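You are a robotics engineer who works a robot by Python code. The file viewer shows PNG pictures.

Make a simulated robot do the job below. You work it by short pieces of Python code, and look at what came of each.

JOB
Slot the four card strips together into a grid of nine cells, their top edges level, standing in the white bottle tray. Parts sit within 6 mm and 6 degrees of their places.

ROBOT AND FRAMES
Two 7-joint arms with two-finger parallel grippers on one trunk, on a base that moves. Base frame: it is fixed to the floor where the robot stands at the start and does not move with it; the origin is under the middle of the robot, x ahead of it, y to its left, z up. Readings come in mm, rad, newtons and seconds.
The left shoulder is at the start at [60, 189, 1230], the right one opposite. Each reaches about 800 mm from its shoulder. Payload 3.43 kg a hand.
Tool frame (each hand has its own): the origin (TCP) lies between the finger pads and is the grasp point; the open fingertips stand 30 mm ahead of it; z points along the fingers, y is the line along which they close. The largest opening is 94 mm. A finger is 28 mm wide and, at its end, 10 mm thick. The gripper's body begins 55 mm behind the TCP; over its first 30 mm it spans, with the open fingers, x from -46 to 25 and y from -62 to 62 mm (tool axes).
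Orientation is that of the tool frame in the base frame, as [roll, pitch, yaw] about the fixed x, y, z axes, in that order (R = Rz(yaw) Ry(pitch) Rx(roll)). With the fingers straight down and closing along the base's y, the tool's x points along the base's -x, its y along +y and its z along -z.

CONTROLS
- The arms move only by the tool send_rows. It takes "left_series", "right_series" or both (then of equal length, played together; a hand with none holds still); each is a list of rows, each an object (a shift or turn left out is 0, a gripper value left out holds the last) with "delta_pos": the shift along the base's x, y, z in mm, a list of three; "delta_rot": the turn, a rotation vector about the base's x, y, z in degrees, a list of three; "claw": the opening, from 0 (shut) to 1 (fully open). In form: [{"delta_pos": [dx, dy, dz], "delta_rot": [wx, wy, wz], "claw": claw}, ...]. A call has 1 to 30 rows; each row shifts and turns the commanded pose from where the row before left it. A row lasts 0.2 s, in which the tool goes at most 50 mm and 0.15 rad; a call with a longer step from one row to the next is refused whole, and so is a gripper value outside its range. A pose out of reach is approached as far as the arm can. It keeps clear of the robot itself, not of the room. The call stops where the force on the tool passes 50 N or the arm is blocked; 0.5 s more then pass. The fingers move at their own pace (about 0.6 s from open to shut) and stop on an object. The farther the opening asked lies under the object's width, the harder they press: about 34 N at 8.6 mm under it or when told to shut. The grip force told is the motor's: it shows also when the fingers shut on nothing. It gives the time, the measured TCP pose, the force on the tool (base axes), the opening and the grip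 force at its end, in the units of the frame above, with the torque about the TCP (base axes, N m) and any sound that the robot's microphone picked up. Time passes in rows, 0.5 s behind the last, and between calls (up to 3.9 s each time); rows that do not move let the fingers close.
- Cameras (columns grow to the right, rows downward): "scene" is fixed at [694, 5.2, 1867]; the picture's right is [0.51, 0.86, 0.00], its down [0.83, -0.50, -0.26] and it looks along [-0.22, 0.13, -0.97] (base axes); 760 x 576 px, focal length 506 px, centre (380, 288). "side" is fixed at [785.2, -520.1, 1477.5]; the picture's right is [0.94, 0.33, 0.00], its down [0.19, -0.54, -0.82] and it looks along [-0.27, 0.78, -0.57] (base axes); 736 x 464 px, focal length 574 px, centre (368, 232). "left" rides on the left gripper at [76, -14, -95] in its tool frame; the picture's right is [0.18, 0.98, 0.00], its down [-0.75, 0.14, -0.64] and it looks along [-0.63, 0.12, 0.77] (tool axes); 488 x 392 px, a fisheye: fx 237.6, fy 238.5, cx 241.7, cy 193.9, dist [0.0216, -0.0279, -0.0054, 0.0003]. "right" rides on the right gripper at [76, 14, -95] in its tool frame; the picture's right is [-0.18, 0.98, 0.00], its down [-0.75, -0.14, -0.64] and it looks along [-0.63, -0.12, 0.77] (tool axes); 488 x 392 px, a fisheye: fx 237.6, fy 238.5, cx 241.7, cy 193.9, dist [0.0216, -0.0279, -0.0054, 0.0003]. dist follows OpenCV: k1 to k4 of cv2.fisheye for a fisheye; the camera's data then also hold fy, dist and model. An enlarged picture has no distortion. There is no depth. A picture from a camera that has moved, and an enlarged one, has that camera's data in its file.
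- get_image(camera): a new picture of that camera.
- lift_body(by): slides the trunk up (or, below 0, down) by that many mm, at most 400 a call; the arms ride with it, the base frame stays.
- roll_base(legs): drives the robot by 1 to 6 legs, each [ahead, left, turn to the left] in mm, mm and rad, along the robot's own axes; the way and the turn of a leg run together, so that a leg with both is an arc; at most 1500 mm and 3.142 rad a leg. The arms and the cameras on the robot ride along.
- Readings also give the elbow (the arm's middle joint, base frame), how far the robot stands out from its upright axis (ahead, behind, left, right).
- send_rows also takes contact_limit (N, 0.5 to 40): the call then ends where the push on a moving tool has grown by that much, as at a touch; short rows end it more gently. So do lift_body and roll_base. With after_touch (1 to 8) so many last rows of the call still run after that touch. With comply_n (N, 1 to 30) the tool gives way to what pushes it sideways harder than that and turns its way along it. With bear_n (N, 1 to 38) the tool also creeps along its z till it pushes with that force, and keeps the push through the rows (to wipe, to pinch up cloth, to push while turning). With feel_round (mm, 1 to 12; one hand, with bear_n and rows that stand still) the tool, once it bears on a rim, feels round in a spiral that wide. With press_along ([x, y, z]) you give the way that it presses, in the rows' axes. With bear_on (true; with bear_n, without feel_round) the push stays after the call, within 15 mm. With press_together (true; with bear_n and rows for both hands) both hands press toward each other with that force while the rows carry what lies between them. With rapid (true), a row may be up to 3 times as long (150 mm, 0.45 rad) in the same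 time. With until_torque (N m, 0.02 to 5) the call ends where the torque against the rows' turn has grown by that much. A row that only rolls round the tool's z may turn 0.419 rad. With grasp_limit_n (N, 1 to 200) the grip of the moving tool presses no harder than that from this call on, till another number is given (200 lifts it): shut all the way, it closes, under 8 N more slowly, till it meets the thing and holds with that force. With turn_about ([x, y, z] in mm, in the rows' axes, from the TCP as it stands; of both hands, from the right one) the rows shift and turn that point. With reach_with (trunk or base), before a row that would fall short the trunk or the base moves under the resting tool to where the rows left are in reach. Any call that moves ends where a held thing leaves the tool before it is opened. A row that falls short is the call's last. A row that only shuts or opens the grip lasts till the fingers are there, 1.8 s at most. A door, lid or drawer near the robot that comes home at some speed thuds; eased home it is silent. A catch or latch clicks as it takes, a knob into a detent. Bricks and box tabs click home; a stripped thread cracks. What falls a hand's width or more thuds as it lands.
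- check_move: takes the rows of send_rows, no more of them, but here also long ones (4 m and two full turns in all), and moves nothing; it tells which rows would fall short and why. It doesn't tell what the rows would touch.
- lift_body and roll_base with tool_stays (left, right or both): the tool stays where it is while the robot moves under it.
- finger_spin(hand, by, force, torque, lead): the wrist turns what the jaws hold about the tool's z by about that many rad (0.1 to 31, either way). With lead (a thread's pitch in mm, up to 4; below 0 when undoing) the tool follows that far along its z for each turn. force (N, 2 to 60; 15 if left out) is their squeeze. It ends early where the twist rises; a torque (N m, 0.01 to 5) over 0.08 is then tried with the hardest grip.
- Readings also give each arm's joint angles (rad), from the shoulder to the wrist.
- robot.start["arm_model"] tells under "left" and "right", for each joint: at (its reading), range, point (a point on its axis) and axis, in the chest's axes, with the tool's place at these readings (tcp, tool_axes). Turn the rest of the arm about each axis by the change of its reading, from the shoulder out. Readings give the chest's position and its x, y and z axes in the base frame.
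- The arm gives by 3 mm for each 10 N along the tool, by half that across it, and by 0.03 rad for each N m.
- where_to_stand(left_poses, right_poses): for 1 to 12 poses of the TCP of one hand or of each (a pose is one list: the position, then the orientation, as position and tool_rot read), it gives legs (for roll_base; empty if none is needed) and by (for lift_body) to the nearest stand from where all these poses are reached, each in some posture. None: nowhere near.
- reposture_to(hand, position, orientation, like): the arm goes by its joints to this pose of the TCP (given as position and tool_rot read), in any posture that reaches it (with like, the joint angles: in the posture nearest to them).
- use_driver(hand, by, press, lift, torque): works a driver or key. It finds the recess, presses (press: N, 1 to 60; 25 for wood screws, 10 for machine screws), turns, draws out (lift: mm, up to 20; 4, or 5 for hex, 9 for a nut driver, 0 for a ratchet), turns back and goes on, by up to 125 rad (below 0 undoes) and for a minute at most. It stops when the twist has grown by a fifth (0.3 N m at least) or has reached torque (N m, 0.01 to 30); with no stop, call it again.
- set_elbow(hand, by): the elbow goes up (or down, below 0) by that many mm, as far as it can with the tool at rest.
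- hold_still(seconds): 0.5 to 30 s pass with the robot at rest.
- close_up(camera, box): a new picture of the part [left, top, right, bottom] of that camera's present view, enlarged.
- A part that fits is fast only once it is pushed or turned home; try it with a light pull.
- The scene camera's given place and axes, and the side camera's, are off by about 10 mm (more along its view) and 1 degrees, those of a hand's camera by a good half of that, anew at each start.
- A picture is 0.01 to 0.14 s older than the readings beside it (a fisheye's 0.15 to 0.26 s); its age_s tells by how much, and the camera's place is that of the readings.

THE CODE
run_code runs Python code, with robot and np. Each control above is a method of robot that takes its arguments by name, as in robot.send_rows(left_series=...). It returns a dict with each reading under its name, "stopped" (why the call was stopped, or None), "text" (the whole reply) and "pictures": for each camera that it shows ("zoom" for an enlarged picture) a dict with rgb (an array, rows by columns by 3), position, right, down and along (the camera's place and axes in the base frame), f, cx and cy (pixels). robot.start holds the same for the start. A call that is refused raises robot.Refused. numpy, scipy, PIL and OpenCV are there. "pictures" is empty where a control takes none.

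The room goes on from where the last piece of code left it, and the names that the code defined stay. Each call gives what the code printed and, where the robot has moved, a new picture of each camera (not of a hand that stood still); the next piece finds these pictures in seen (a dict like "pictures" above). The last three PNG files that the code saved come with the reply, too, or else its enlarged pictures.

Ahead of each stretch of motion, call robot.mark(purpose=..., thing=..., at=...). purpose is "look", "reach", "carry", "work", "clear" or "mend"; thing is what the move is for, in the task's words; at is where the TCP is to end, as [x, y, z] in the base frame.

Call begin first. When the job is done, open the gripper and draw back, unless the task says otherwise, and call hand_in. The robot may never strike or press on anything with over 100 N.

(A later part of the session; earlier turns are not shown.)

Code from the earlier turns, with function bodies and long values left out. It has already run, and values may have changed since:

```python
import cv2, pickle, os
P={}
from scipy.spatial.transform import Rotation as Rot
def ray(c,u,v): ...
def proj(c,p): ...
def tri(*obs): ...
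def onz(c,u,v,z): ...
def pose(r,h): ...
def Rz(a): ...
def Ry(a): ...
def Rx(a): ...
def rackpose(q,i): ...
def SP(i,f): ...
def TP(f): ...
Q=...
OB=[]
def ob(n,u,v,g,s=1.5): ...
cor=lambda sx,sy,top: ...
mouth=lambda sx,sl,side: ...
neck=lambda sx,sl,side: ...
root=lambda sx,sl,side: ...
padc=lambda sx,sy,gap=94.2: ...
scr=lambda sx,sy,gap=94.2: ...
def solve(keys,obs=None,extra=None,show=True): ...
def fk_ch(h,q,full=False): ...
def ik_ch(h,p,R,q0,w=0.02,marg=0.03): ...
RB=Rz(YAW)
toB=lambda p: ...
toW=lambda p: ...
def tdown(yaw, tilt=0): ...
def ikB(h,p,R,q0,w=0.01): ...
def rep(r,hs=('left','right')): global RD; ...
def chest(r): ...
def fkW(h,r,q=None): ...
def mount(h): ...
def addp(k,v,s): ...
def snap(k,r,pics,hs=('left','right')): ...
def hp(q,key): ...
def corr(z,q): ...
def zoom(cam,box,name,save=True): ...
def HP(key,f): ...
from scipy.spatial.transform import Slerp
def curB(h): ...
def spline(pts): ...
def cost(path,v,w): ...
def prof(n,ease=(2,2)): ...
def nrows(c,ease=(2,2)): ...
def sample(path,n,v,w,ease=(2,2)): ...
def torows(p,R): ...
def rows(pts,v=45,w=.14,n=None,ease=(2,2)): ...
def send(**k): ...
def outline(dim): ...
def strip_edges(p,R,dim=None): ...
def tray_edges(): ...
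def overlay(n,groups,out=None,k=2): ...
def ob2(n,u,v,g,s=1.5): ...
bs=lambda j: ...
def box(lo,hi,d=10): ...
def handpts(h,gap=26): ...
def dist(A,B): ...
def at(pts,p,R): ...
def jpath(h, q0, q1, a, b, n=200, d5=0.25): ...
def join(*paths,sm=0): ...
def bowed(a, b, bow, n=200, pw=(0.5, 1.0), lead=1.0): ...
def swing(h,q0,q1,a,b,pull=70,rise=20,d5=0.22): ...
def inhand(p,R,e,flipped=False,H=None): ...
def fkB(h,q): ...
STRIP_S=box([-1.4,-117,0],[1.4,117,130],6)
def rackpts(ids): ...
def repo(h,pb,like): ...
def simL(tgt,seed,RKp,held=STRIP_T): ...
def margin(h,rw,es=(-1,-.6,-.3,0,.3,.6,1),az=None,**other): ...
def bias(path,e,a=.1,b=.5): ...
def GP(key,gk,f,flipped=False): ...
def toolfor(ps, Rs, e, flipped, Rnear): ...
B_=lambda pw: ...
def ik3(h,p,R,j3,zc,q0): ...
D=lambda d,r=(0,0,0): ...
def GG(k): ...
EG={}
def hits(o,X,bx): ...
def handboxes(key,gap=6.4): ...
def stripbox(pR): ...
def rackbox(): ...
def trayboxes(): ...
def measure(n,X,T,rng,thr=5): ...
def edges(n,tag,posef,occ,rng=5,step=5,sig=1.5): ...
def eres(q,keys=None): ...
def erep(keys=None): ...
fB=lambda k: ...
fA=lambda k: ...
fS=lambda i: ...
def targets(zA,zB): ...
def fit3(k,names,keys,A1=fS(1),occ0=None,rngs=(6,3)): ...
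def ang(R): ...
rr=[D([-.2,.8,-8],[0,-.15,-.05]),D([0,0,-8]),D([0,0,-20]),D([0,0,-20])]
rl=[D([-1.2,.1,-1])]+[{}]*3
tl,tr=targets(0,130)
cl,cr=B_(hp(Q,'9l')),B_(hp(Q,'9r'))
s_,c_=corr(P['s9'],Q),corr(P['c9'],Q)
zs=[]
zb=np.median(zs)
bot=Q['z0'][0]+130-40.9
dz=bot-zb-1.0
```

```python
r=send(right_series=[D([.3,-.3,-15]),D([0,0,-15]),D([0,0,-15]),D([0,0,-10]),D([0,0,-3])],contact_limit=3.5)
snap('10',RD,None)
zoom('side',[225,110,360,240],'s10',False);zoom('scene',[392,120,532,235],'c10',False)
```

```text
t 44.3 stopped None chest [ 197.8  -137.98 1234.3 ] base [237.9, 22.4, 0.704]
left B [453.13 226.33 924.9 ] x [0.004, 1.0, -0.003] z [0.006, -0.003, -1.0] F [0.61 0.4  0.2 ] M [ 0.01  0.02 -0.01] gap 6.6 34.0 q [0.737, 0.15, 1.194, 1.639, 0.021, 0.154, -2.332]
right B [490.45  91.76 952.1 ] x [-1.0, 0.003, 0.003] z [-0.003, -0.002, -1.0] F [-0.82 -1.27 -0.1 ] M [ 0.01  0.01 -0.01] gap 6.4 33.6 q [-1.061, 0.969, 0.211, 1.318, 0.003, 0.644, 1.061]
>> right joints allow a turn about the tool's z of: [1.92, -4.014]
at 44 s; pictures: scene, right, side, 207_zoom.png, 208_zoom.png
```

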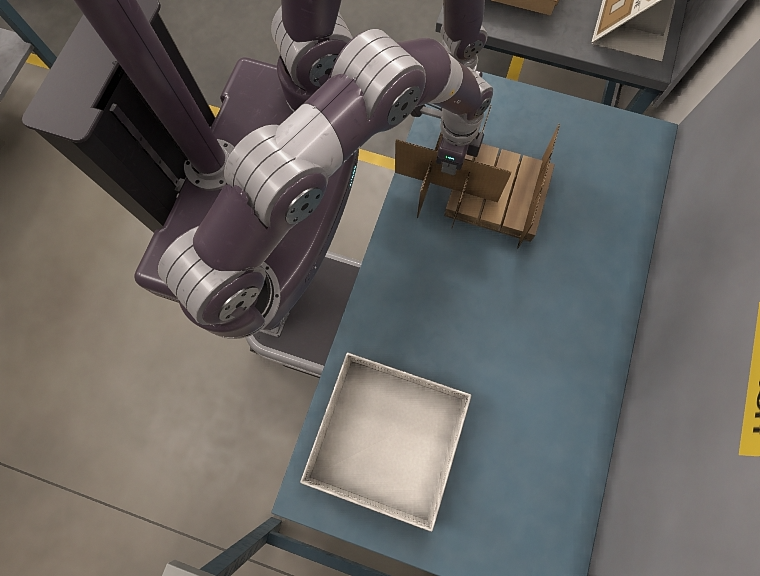

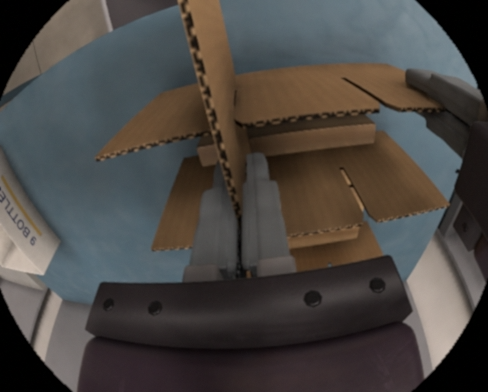

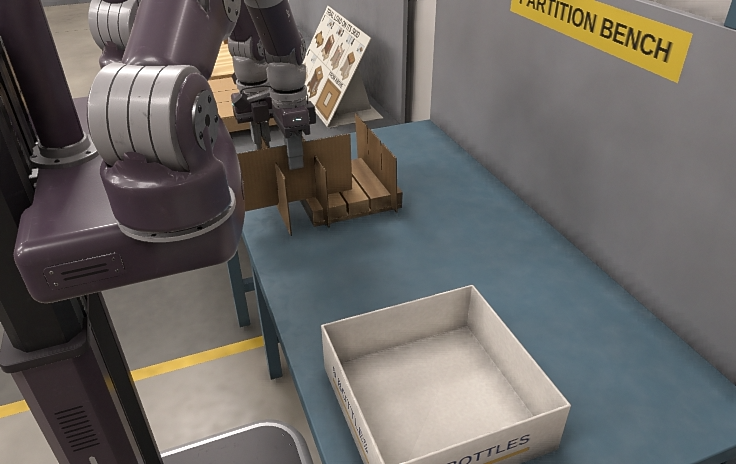

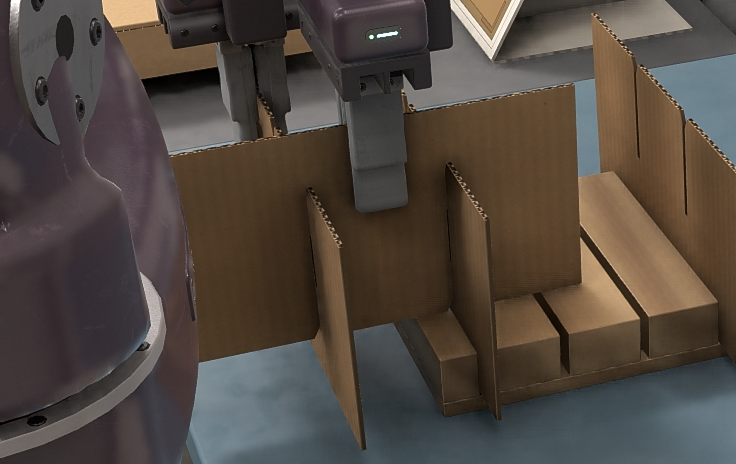

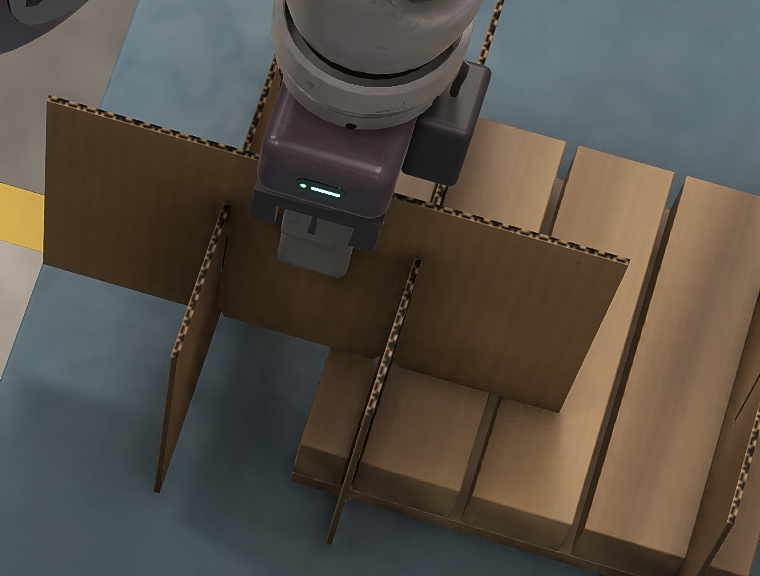

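```python
# free strip poses: position of the plain edge's middle and small turns about a nominal frame
FR={}
def addfree(k,pR,s=(3,3,3,2,2,2)):
    FR[k]=(pR[0].copy(),pR[1].copy());addp(k,np.zeros(6),s)
fF=lambda k:(lambda q:(FR[k][0]+RB@q[k][:3],cv2.Rodrigues(RB@np.radians(q[k][3:]))[0]@FR[k][1]))
addfree('A1r',(rackpose(Q,1)[0],Rz(Q['st1'][2])),(1,1,.2,.1,1,.3))
zoom('right',[90,60,455,260],'r10',False);zoom('left',[225,80,400,255],'l10',False)
fit3('10',['s10','c10','r10','l10'],['h10l','h10r','A1r'],A1=fF('A1r'))
cr=B_(hp(Q,'10r'));pa,Ra=B_(fF('A1r')(Q));pa2,Ra2=B_(fA('10l')(Q));print('A1',pa,ang(Ra),'A2',pa2,ang(Ra2))
mid=pa+Ra@[0,-40,85];yaw=ang(Ra)[2]
gA1=(mid+Rz(yaw)@[0,-52,30],tdown(-90+yaw));print(gA1[0])
Rm=Slerp([0,1],Rot.from_matrix([cr[1],gA1[1]]))(.5).as_matrix()
pR=spline([cr,(cr[0]+[0,0,45],cr[1]),(cr[0]+[0,0,72],cr[1]),(np.r_[(cr[0]+gA1[0])[:2]/2-[0,8],1022],Rm),(gA1[0]+[0,0,72],gA1[1]),(gA1[0]+[0,0,40],gA1[1]),gA1])
n=nrows(cost(pR,38,.145)[-1],(1,2));sR=sample(pR,n,38,.145,(1,2));rr=torows(*sR)
OBS=np.vstack([at(STRIP_S,*B_(f(Q))) for f in(fB('10r'),fA('10l'),fF('A1r'))]);hl=at(handpts('left',6),*B_(hp(Q,'10l')))
for i in range(n+1):
    h_=at(handpts('right',26),sR[0][i],sR[1][i].as_matrix());print(i,sR[0][i],'%.0f %.0f'%(dist(h_,OBS),dist(h_,hl)))
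print(robot.check_move(right_series=rr)['text'])
```

```text
h10l [ 0.33 -0.09  0.56  0.03 -0.02 -0.03] +- [0.24 0.24 0.29 0.06 0.06 0.05]
h10r [ 0.9   0.13 -0.67 -0.01  0.02  0.01] +- [0.12 0.13 0.16 0.05 0.05 0.05]
A1r [ 0.16  0.25 -0.22 -0.08 -0.03 -0.09] +- [0.18 0.25 0.19 0.08 0.09 0.07]
rms 0
('s10', 'B') 89 med |e| 0.23 in 0.98
('s10', 'A2') 42 med |e| 0.20 in 0.90
('s10', 'A1') 34 med |e| 2.29 in 0.47
('c10', 'B') 106 med |e| 0.13 in 0.94
('c10', 'A2') 55 med |e| 0.17 in 0.95
('c10', 'A1') 44 med |e| 0.10 in 0.93
('r10', 'B') 50 med |e| 0.52 in 0.88
('r10', 'A2') 88 med |e| 0.06 in 1.00
('r10', 'A1') 103 med |e| 0.28 in 0.88
('l10', 'A2') 35 med |e| 0.16 in 1.00
('l10', 'A1') 37 med |e| 0.32 in 0.92
A1 [532.04 131.89 810.38] [-0.08 -0.03 -0.39] A2 [452.65 131.69 810.73] [-0.07 -0.25 -0.27]
[531.36  40.01 925.43]
0 [491.3   91.54 951.33] 12 25
1 [491.3   91.54 969.58] 12 22
2 [ 491.3    91.54 1006.08] 12 22
3 [ 494.34   86.41 1020.4 ] 20 25
4 [ 497.9    80.41 1022.41] 21 28
5 [ 501.46   74.41 1022.65] 21 34
6 [ 505.02   68.68 1022.02] 21 34
7 [ 508.58   63.46 1020.65] 19 34
8 [ 512.14   58.75 1018.55] 17 36
9 [ 515.7    54.53 1015.72] 15 40
10 [ 519.26   50.83 1012.15] 16 47
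11 [ 522.82   47.58 1007.81] 19 54
12 [ 526.38   44.43 1002.15] 24 63
13 [529.94  41.27 992.96] 24 72
14 [531.36  40.01 961.93] 12 77
15 [531.36  40.01 937.6 ] 12 77
16 [531.36  40.01 925.43] 12 76
every row is in reach
at 44 s; pictures: scene, side, 210_zoom.png, 211_zoom.png
```

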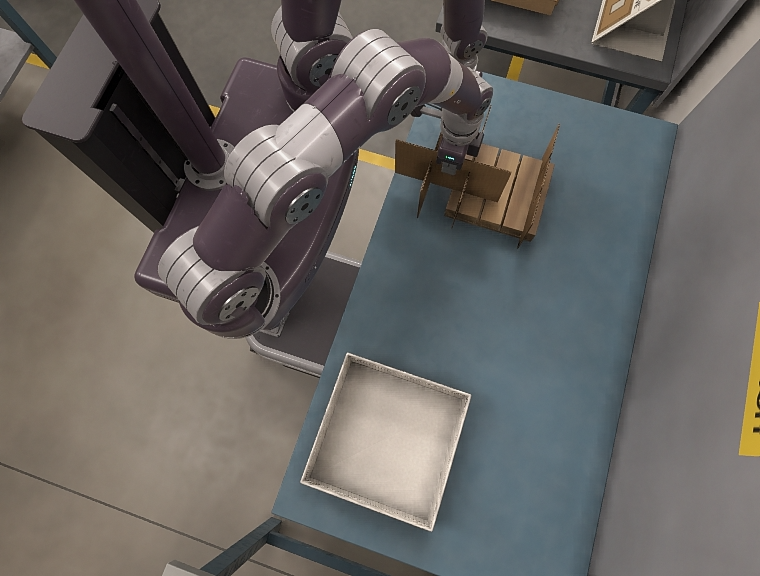

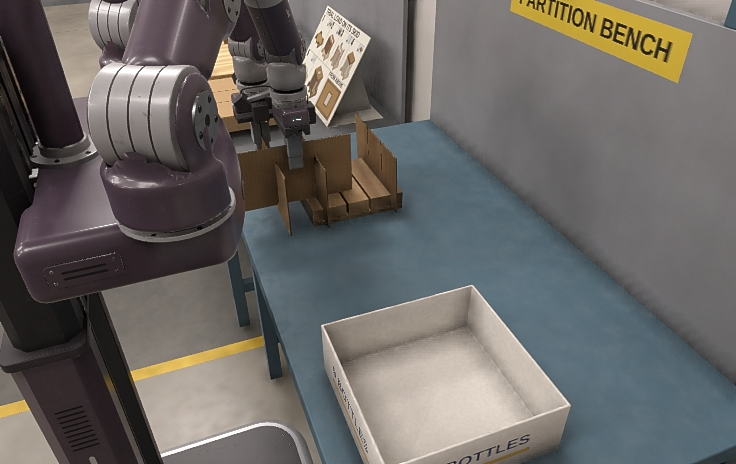

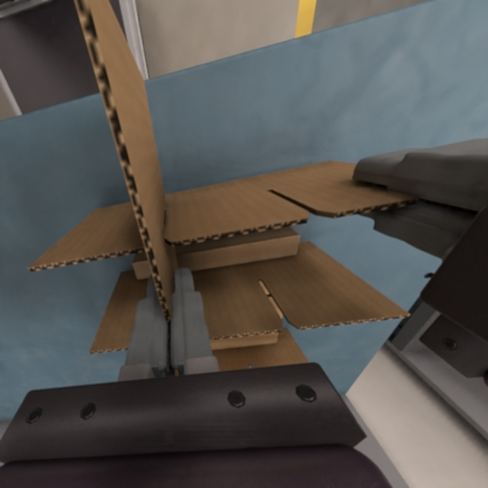

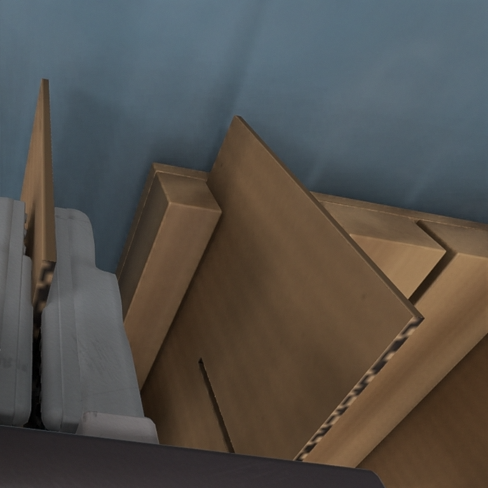

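```python
pb,Rb=B_(fB('10r')(Q));H,sdp=Q['dim'][1],Q['dim'][7]
need=(pb[2]-(H-sdp))-(pa2[2]+H-sdp);print('to root',need)
up=need-1.2
rl=[D([0,0,12]),D([0,0,12]),D([0,0,up-24])]
t=robot.check_move(left_series=rl+[{}]*len(rr),right_series=[{}]*3+rr)['text'];print(t)
if t.startswith('every') and 30<up<36:
    robot.mark(purpose='work',thing='card strip',at=toW(curB('left')[0]+[0,0,up]).tolist())
    r=send(left_series=rl,contact_limit=3)
    snap('11',RD,None)
    zoom('side',[225,110,360,240],'s11',False);zoom('scene',[392,120,532,235],'c11',False)
```

```text
to root 34.544012022276775
every row is in reach
t 46.1 stopped None chest [ 197.67 -138.13 1234.3 ] base [237.9, 22.4, 0.704]
left B [453.6  225.02 959.7 ] x [0.004, 1.0, -0.001] z [0.006, -0.001, -1.0] F [ 0.38  0.6  -0.5 ] M [ 0.04  0.03 -0.01] gap 6.6 34.3 q [0.733, 0.044, 1.143, 1.724, 0.014, 0.225, -2.321]
right B [490.38  91.68 952.4 ] x [-1.0, 0.003, 0.003] z [-0.003, -0.002, -1.0] F [0.42 0.03 0.2 ] M [-0.01 -0.01  0.01] gap 6.4 33.7 q [-1.061, 0.969, 0.211, 1.318, 0.003, 0.644, 1.061]
>> left joints allow a turn about the tool's z of: [0.698, -5.236]
at 46 s; pictures: scene, left, side, 218_zoom.png, 219_zoom.png
```

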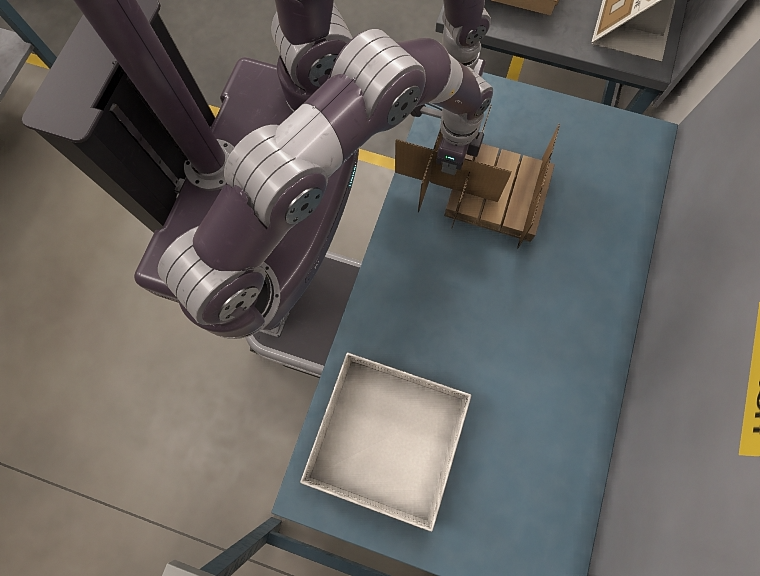

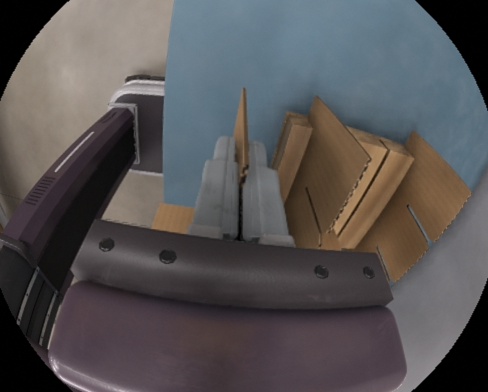

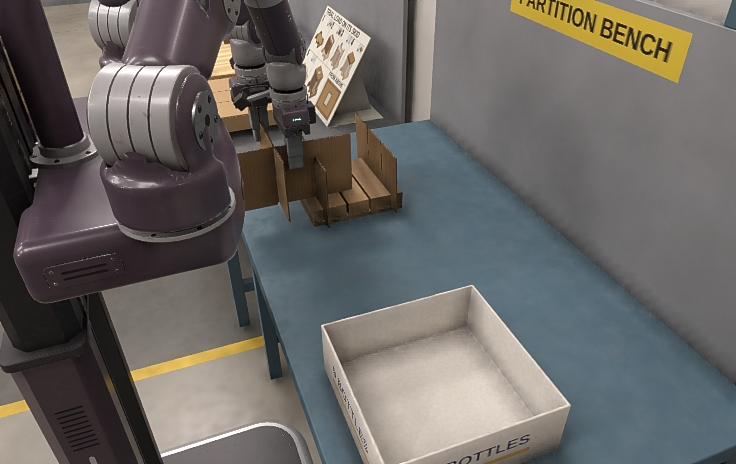

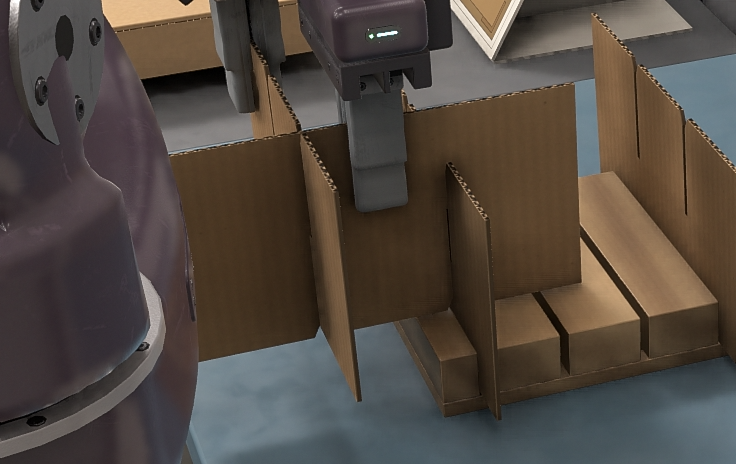

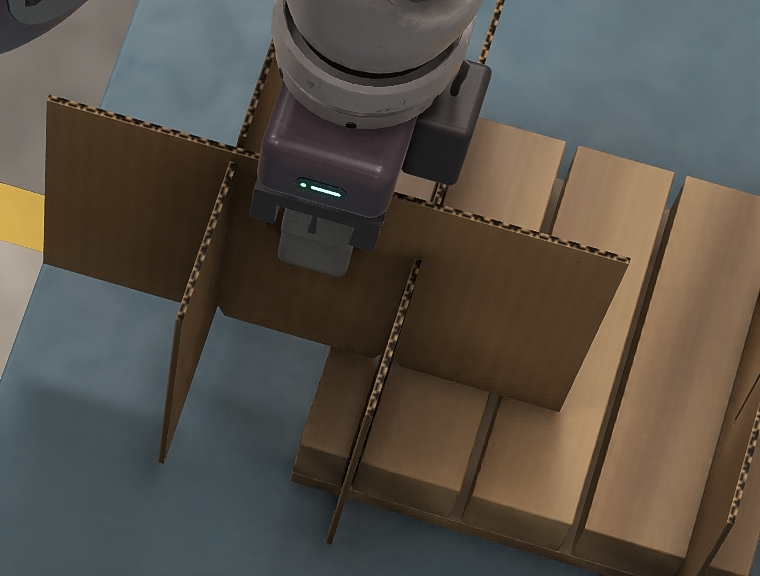

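```python
OBS=np.vstack([at(STRIP_S,*B_(f(Q))) for f in(fB('10r'),fA('11l'),fF('A1r'))])
m=min(dist(at(handpts('right',26),sR[0][i],sR[1][i].as_matrix()),OBS) for i in range(n+1));print(m)
t=robot.check_move(right_series=rr)['text'];print(t)
if m>10 and t.startswith('every'):
    robot.mark(purpose='reach',thing='card strip',at=toW(gA1[0]).tolist())
    r=send(right_series=[dict(claw=26/94)]+rr)
    snap('12',RD,None)
    zoom('side',[225,110,360,240],'s12',False);zoom('scene',[392,120,532,235],'c12',False);zoom('right',[170,70,420,260],'r12',False)
```

```text
11.545673350200694
every row is in reach
t 50.2 stopped None chest [ 197.96 -138.25 1234.3 ] base [237.9, 22.4, 0.704]
left B [453.81 224.97 959.4 ] x [0.004, 1.0, -0.003] z [0.004, -0.003, -1.0] F [ 0.21  0.09 -0.2 ] M [ 0.02 -0.01  0.  ] gap 6.6 33.5 q [0.733, 0.045, 1.143, 1.724, 0.014, 0.225, -2.323]
right B [532.33  41.42 926.4 ] x [-0.007, -1.0, 0.003] z [-0.003, -0.003, -1.0] F [-0.48 -0.25  0.4 ] M [-0.02 -0.01  0.  ] gap 26.4 0.0 q [-0.93, 0.958, 0.286, 1.353, 0.0, 0.548, -0.635]
>> right joints allow a turn about the tool's z of: [3.491, -2.269]
at 50 s; pictures: scene, right, side, 225_zoom.png, 226_zoom.png, 227_zoom.png
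```

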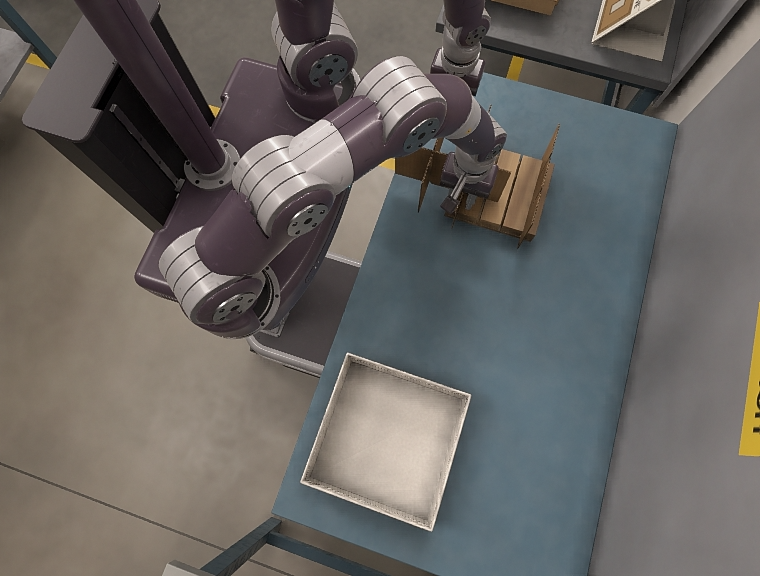

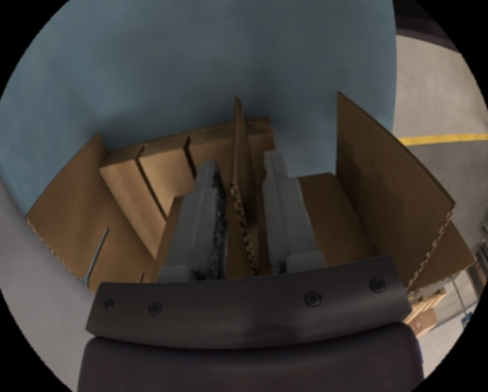

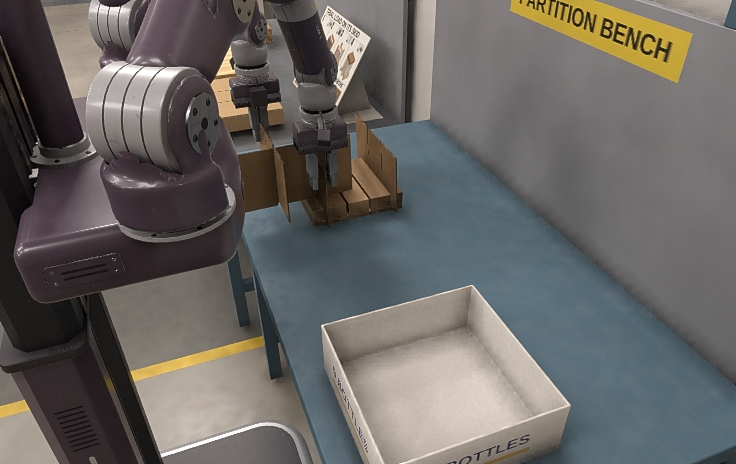

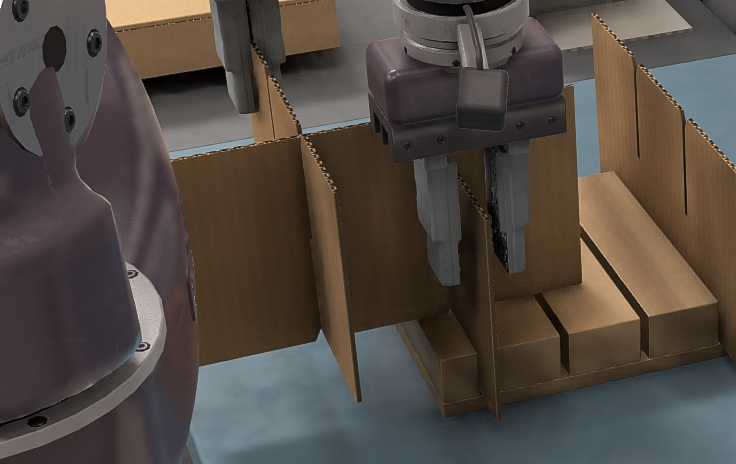

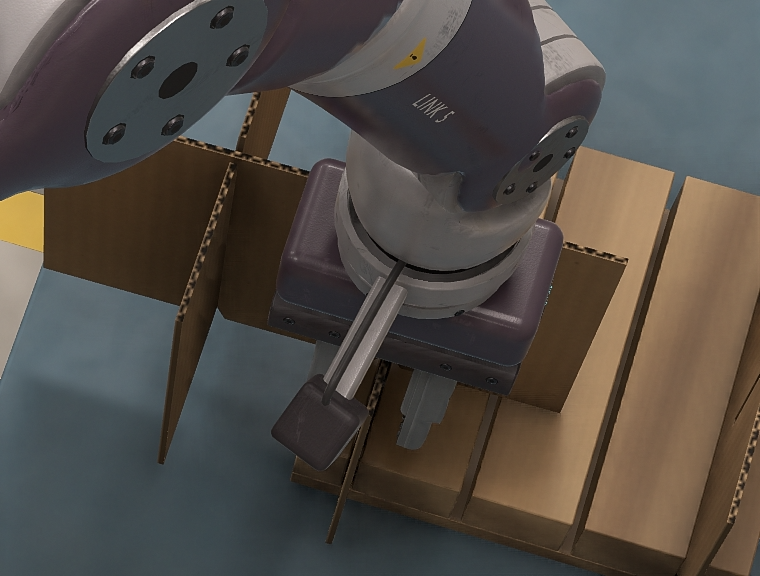

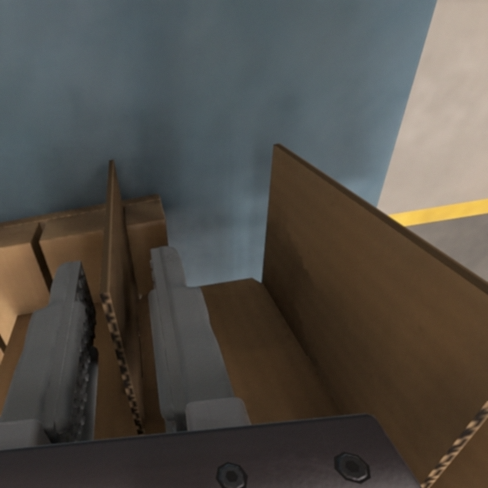

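```python
cl,cr=B_(hp(Q,'12l')),B_(hp(Q,'12r'));pa2,Ra2=B_(fA('12l')(Q));print(cl[0],cr[0],pa2,pa)
up=pa2[2]-pa[2];print(up)
r=send(right_series=[dict(claw=0)])
snap('13',RD,None)
robot.mark(purpose='work',thing='card strip',at=toW(cr[0]+[0,0,up]).tolist())
r=send(right_series=[D([0,0,8]),D([0,0,14]),D([0,0,up-22])],contact_limit=3)
snap('14',RD,None)
zoom('side',[225,110,360,240],'s14',False);zoom('scene',[392,120,532,235],'c14',False);zoom('right',[170,70,420,260],'r14',False)
```

```text
[453.04 225.44 959.02] [532.45  41.34 925.73] [452.98 131.1  843.5 ] [532.04 131.89 810.38]
33.12880486184781
t 50.7 stopped None chest [ 197.96 -138.25 1234.3 ] base [237.9, 22.4, 0.704]
left B [453.81 224.97 959.3 ] x [0.004, 1.0, -0.003] z [0.004, -0.003, -1.0] F [ 0.21 -0.83 -1.  ] M [-0.04  0.03 -0.04] gap 6.6 34.2 q [0.733, 0.045, 1.143, 1.723, 0.014, 0.225, -2.325]
right B [531.05  40.68 925.8 ] x [-0.008, -1.0, 0.005] z [-0.003, -0.005, -1.0] F [0.78 0.92 0.4 ] M [-0.01 -0.   -0.02] gap 6.3 34.1 q [-0.93, 0.956, 0.288, 1.354, 0.0, 0.548, -0.634]
>> right joints allow a turn about the tool's z of: [3.491, -2.269]
t 52.4 stopped None chest [ 197.9  -138.33 1234.3 ] base [237.9, 22.4, 0.704]
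left B [453.81 224.97 959.3 ] x [0.004, 1.0, -0.003] z [0.004, -0.003, -1.0] F [-0.12 -0.29  0.  ] M [0.01 0.   0.  ] gap 6.6 33.7 q [0.733, 0.045, 1.143, 1.723, 0.014, 0.225, -2.323]
right B [532.02  41.82 958.3 ] x [-0.007, -1.0, 0.005] z [-0.003, -0.005, -1.0] F [-0.35 -0.1  -0.5 ] M [-0.03 -0.    0.01] gap 6.3 33.7 q [-0.93, 0.878, 0.274, 1.395, 0.0, 0.599, -0.635]
>> right joints allow a turn about the tool's z of: [3.491, -2.269]
at 52 s; pictures: scene, right, side, 235_zoom.png, 236_zoom.png, 237_zoom.png
```

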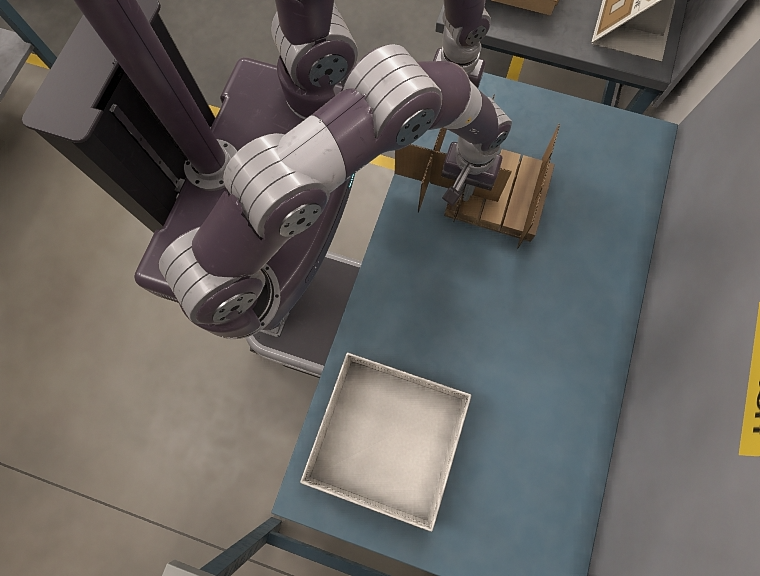

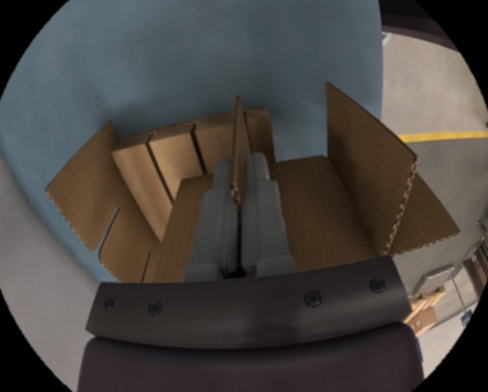

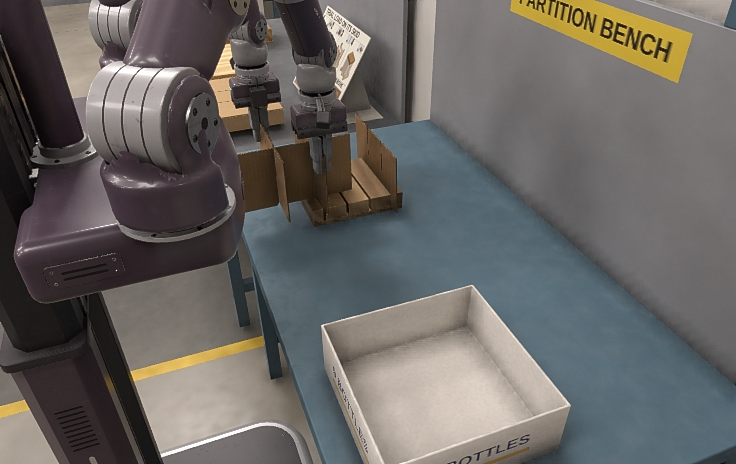

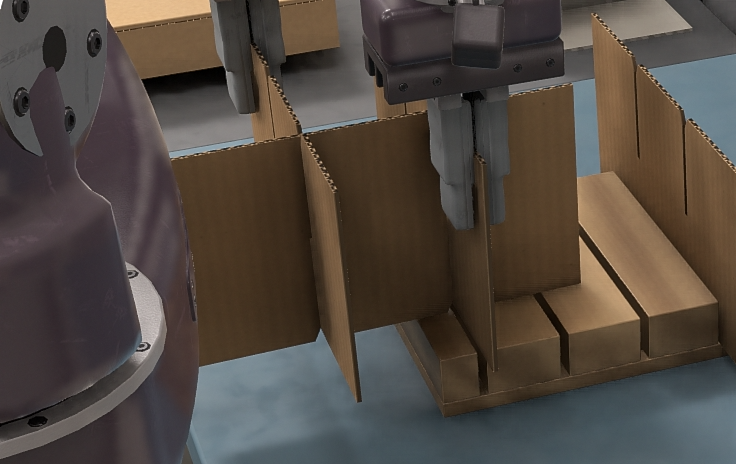

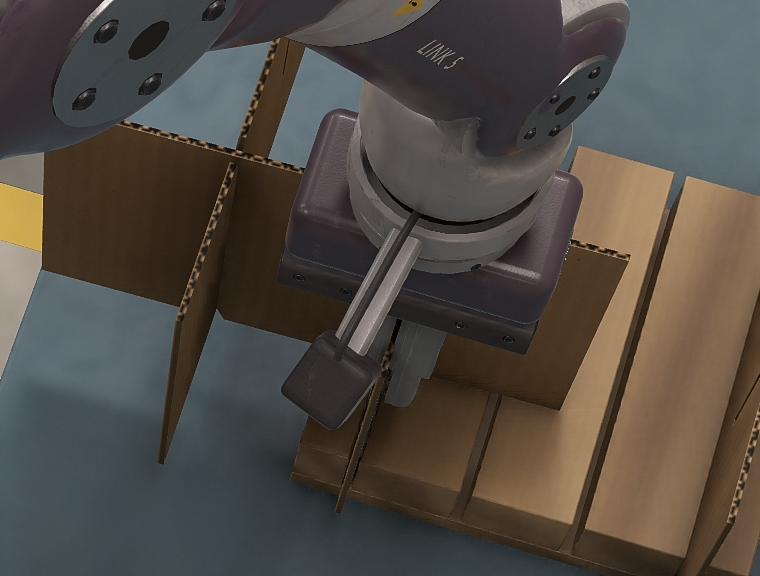

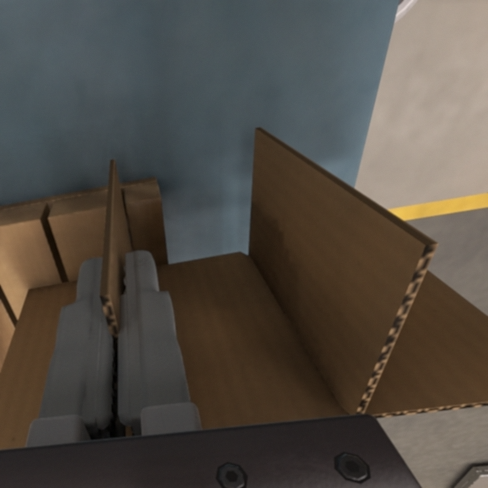

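```python
zoom('scene',[290,345,480,538],'c14t',False);zoom('side',[310,275,590,464],'s14t',False)
zoom('scene',[335,345,400,390],'c14a',False);zoom('scene',[395,490,460,535],'c14b',False)
def tedges(n,occ,rng=3,sig=1.5,key='tray'):
    c=corr(P[n],Q);x,y,yaw,W,zt,zf,tw=Q[key];cam=Rz(yaw).T@(c['position']-[x,y,0]);U=[];T=[]
    for ax in(0,1):
        for sg in(-1,1):
            if cam[ax]*sg<W/2:   # outer face turned away: its top edge is an outline
                for f in np.linspace(-.47,.47,40):
                    u=np.zeros(3);u[ax]=sg*.5;u[1-ax]=f;U.append(u);t=np.zeros(3);t[1-ax]=1;T.append(t)
    for sx in(-1,1):
        for sy in(-1,1):
            if (cam[0]*sx>W/2)!=(cam[1]*sy>W/2):
                for z in np.linspace(-80,-5,12):U.append([sx*.5,sy*.5,z]);T.append([0,0,1])
    U=np.array(U);T=np.array(T)@Rz(yaw).T
    def pts(q,U=U):
        x,y,yaw,W,zt,zf,tw=q[key];return [x,y,zt]+(U*[W,W,1])@Rz(yaw).T
    X=pts(Q);ok,uv,nr=measure(n,X,T,rng)
    for bx in occ:ok&=~hits(c['position'],X,bx)
    EG[n,'tray']=(n,(lambda q:pts(q,U[ok])),uv[ok],nr[ok],sig)
for _ in range(2):
    for n in('c14t','s14t','r1_tray'):tedges(n,handboxes('1r',94) if n[0]=='r' else [])
    ek=[e for e in EG if e[1]=='tray']
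    solve(['tray'],obs=[o for o in OB if 'tray' in o[0]],extra=lambda q:eres(q,ek))
erep(ek)
overlay('c14a',[tray_edges()]);overlay('c14b',[tray_edges()]);overlay('s14t',[tray_edges()])
```

```text
tray [699.57   0.27  39.66 246.97 889.71 803.92   4.38] +- [0.08 0.09 0.04 0.15 0.2  2.3  0.67]
rms 0.812575257094766
tray [699.56   0.26  39.66 246.97 889.71 803.91   4.38] +- [0.08 0.09 0.04 0.15 0.2  2.3  0.67]
rms 0.8162080739962105
('c14t', 'tray') 160 med |e| 0.24 in 1.00
('s14t', 'tray') 104 med |e| 0.42 in 1.00
('r1_tray', 'tray') 96 med |e| 0.27 in 0.88
at 52 s; pictures: c14a.png, c14b.png, s14t.png
```

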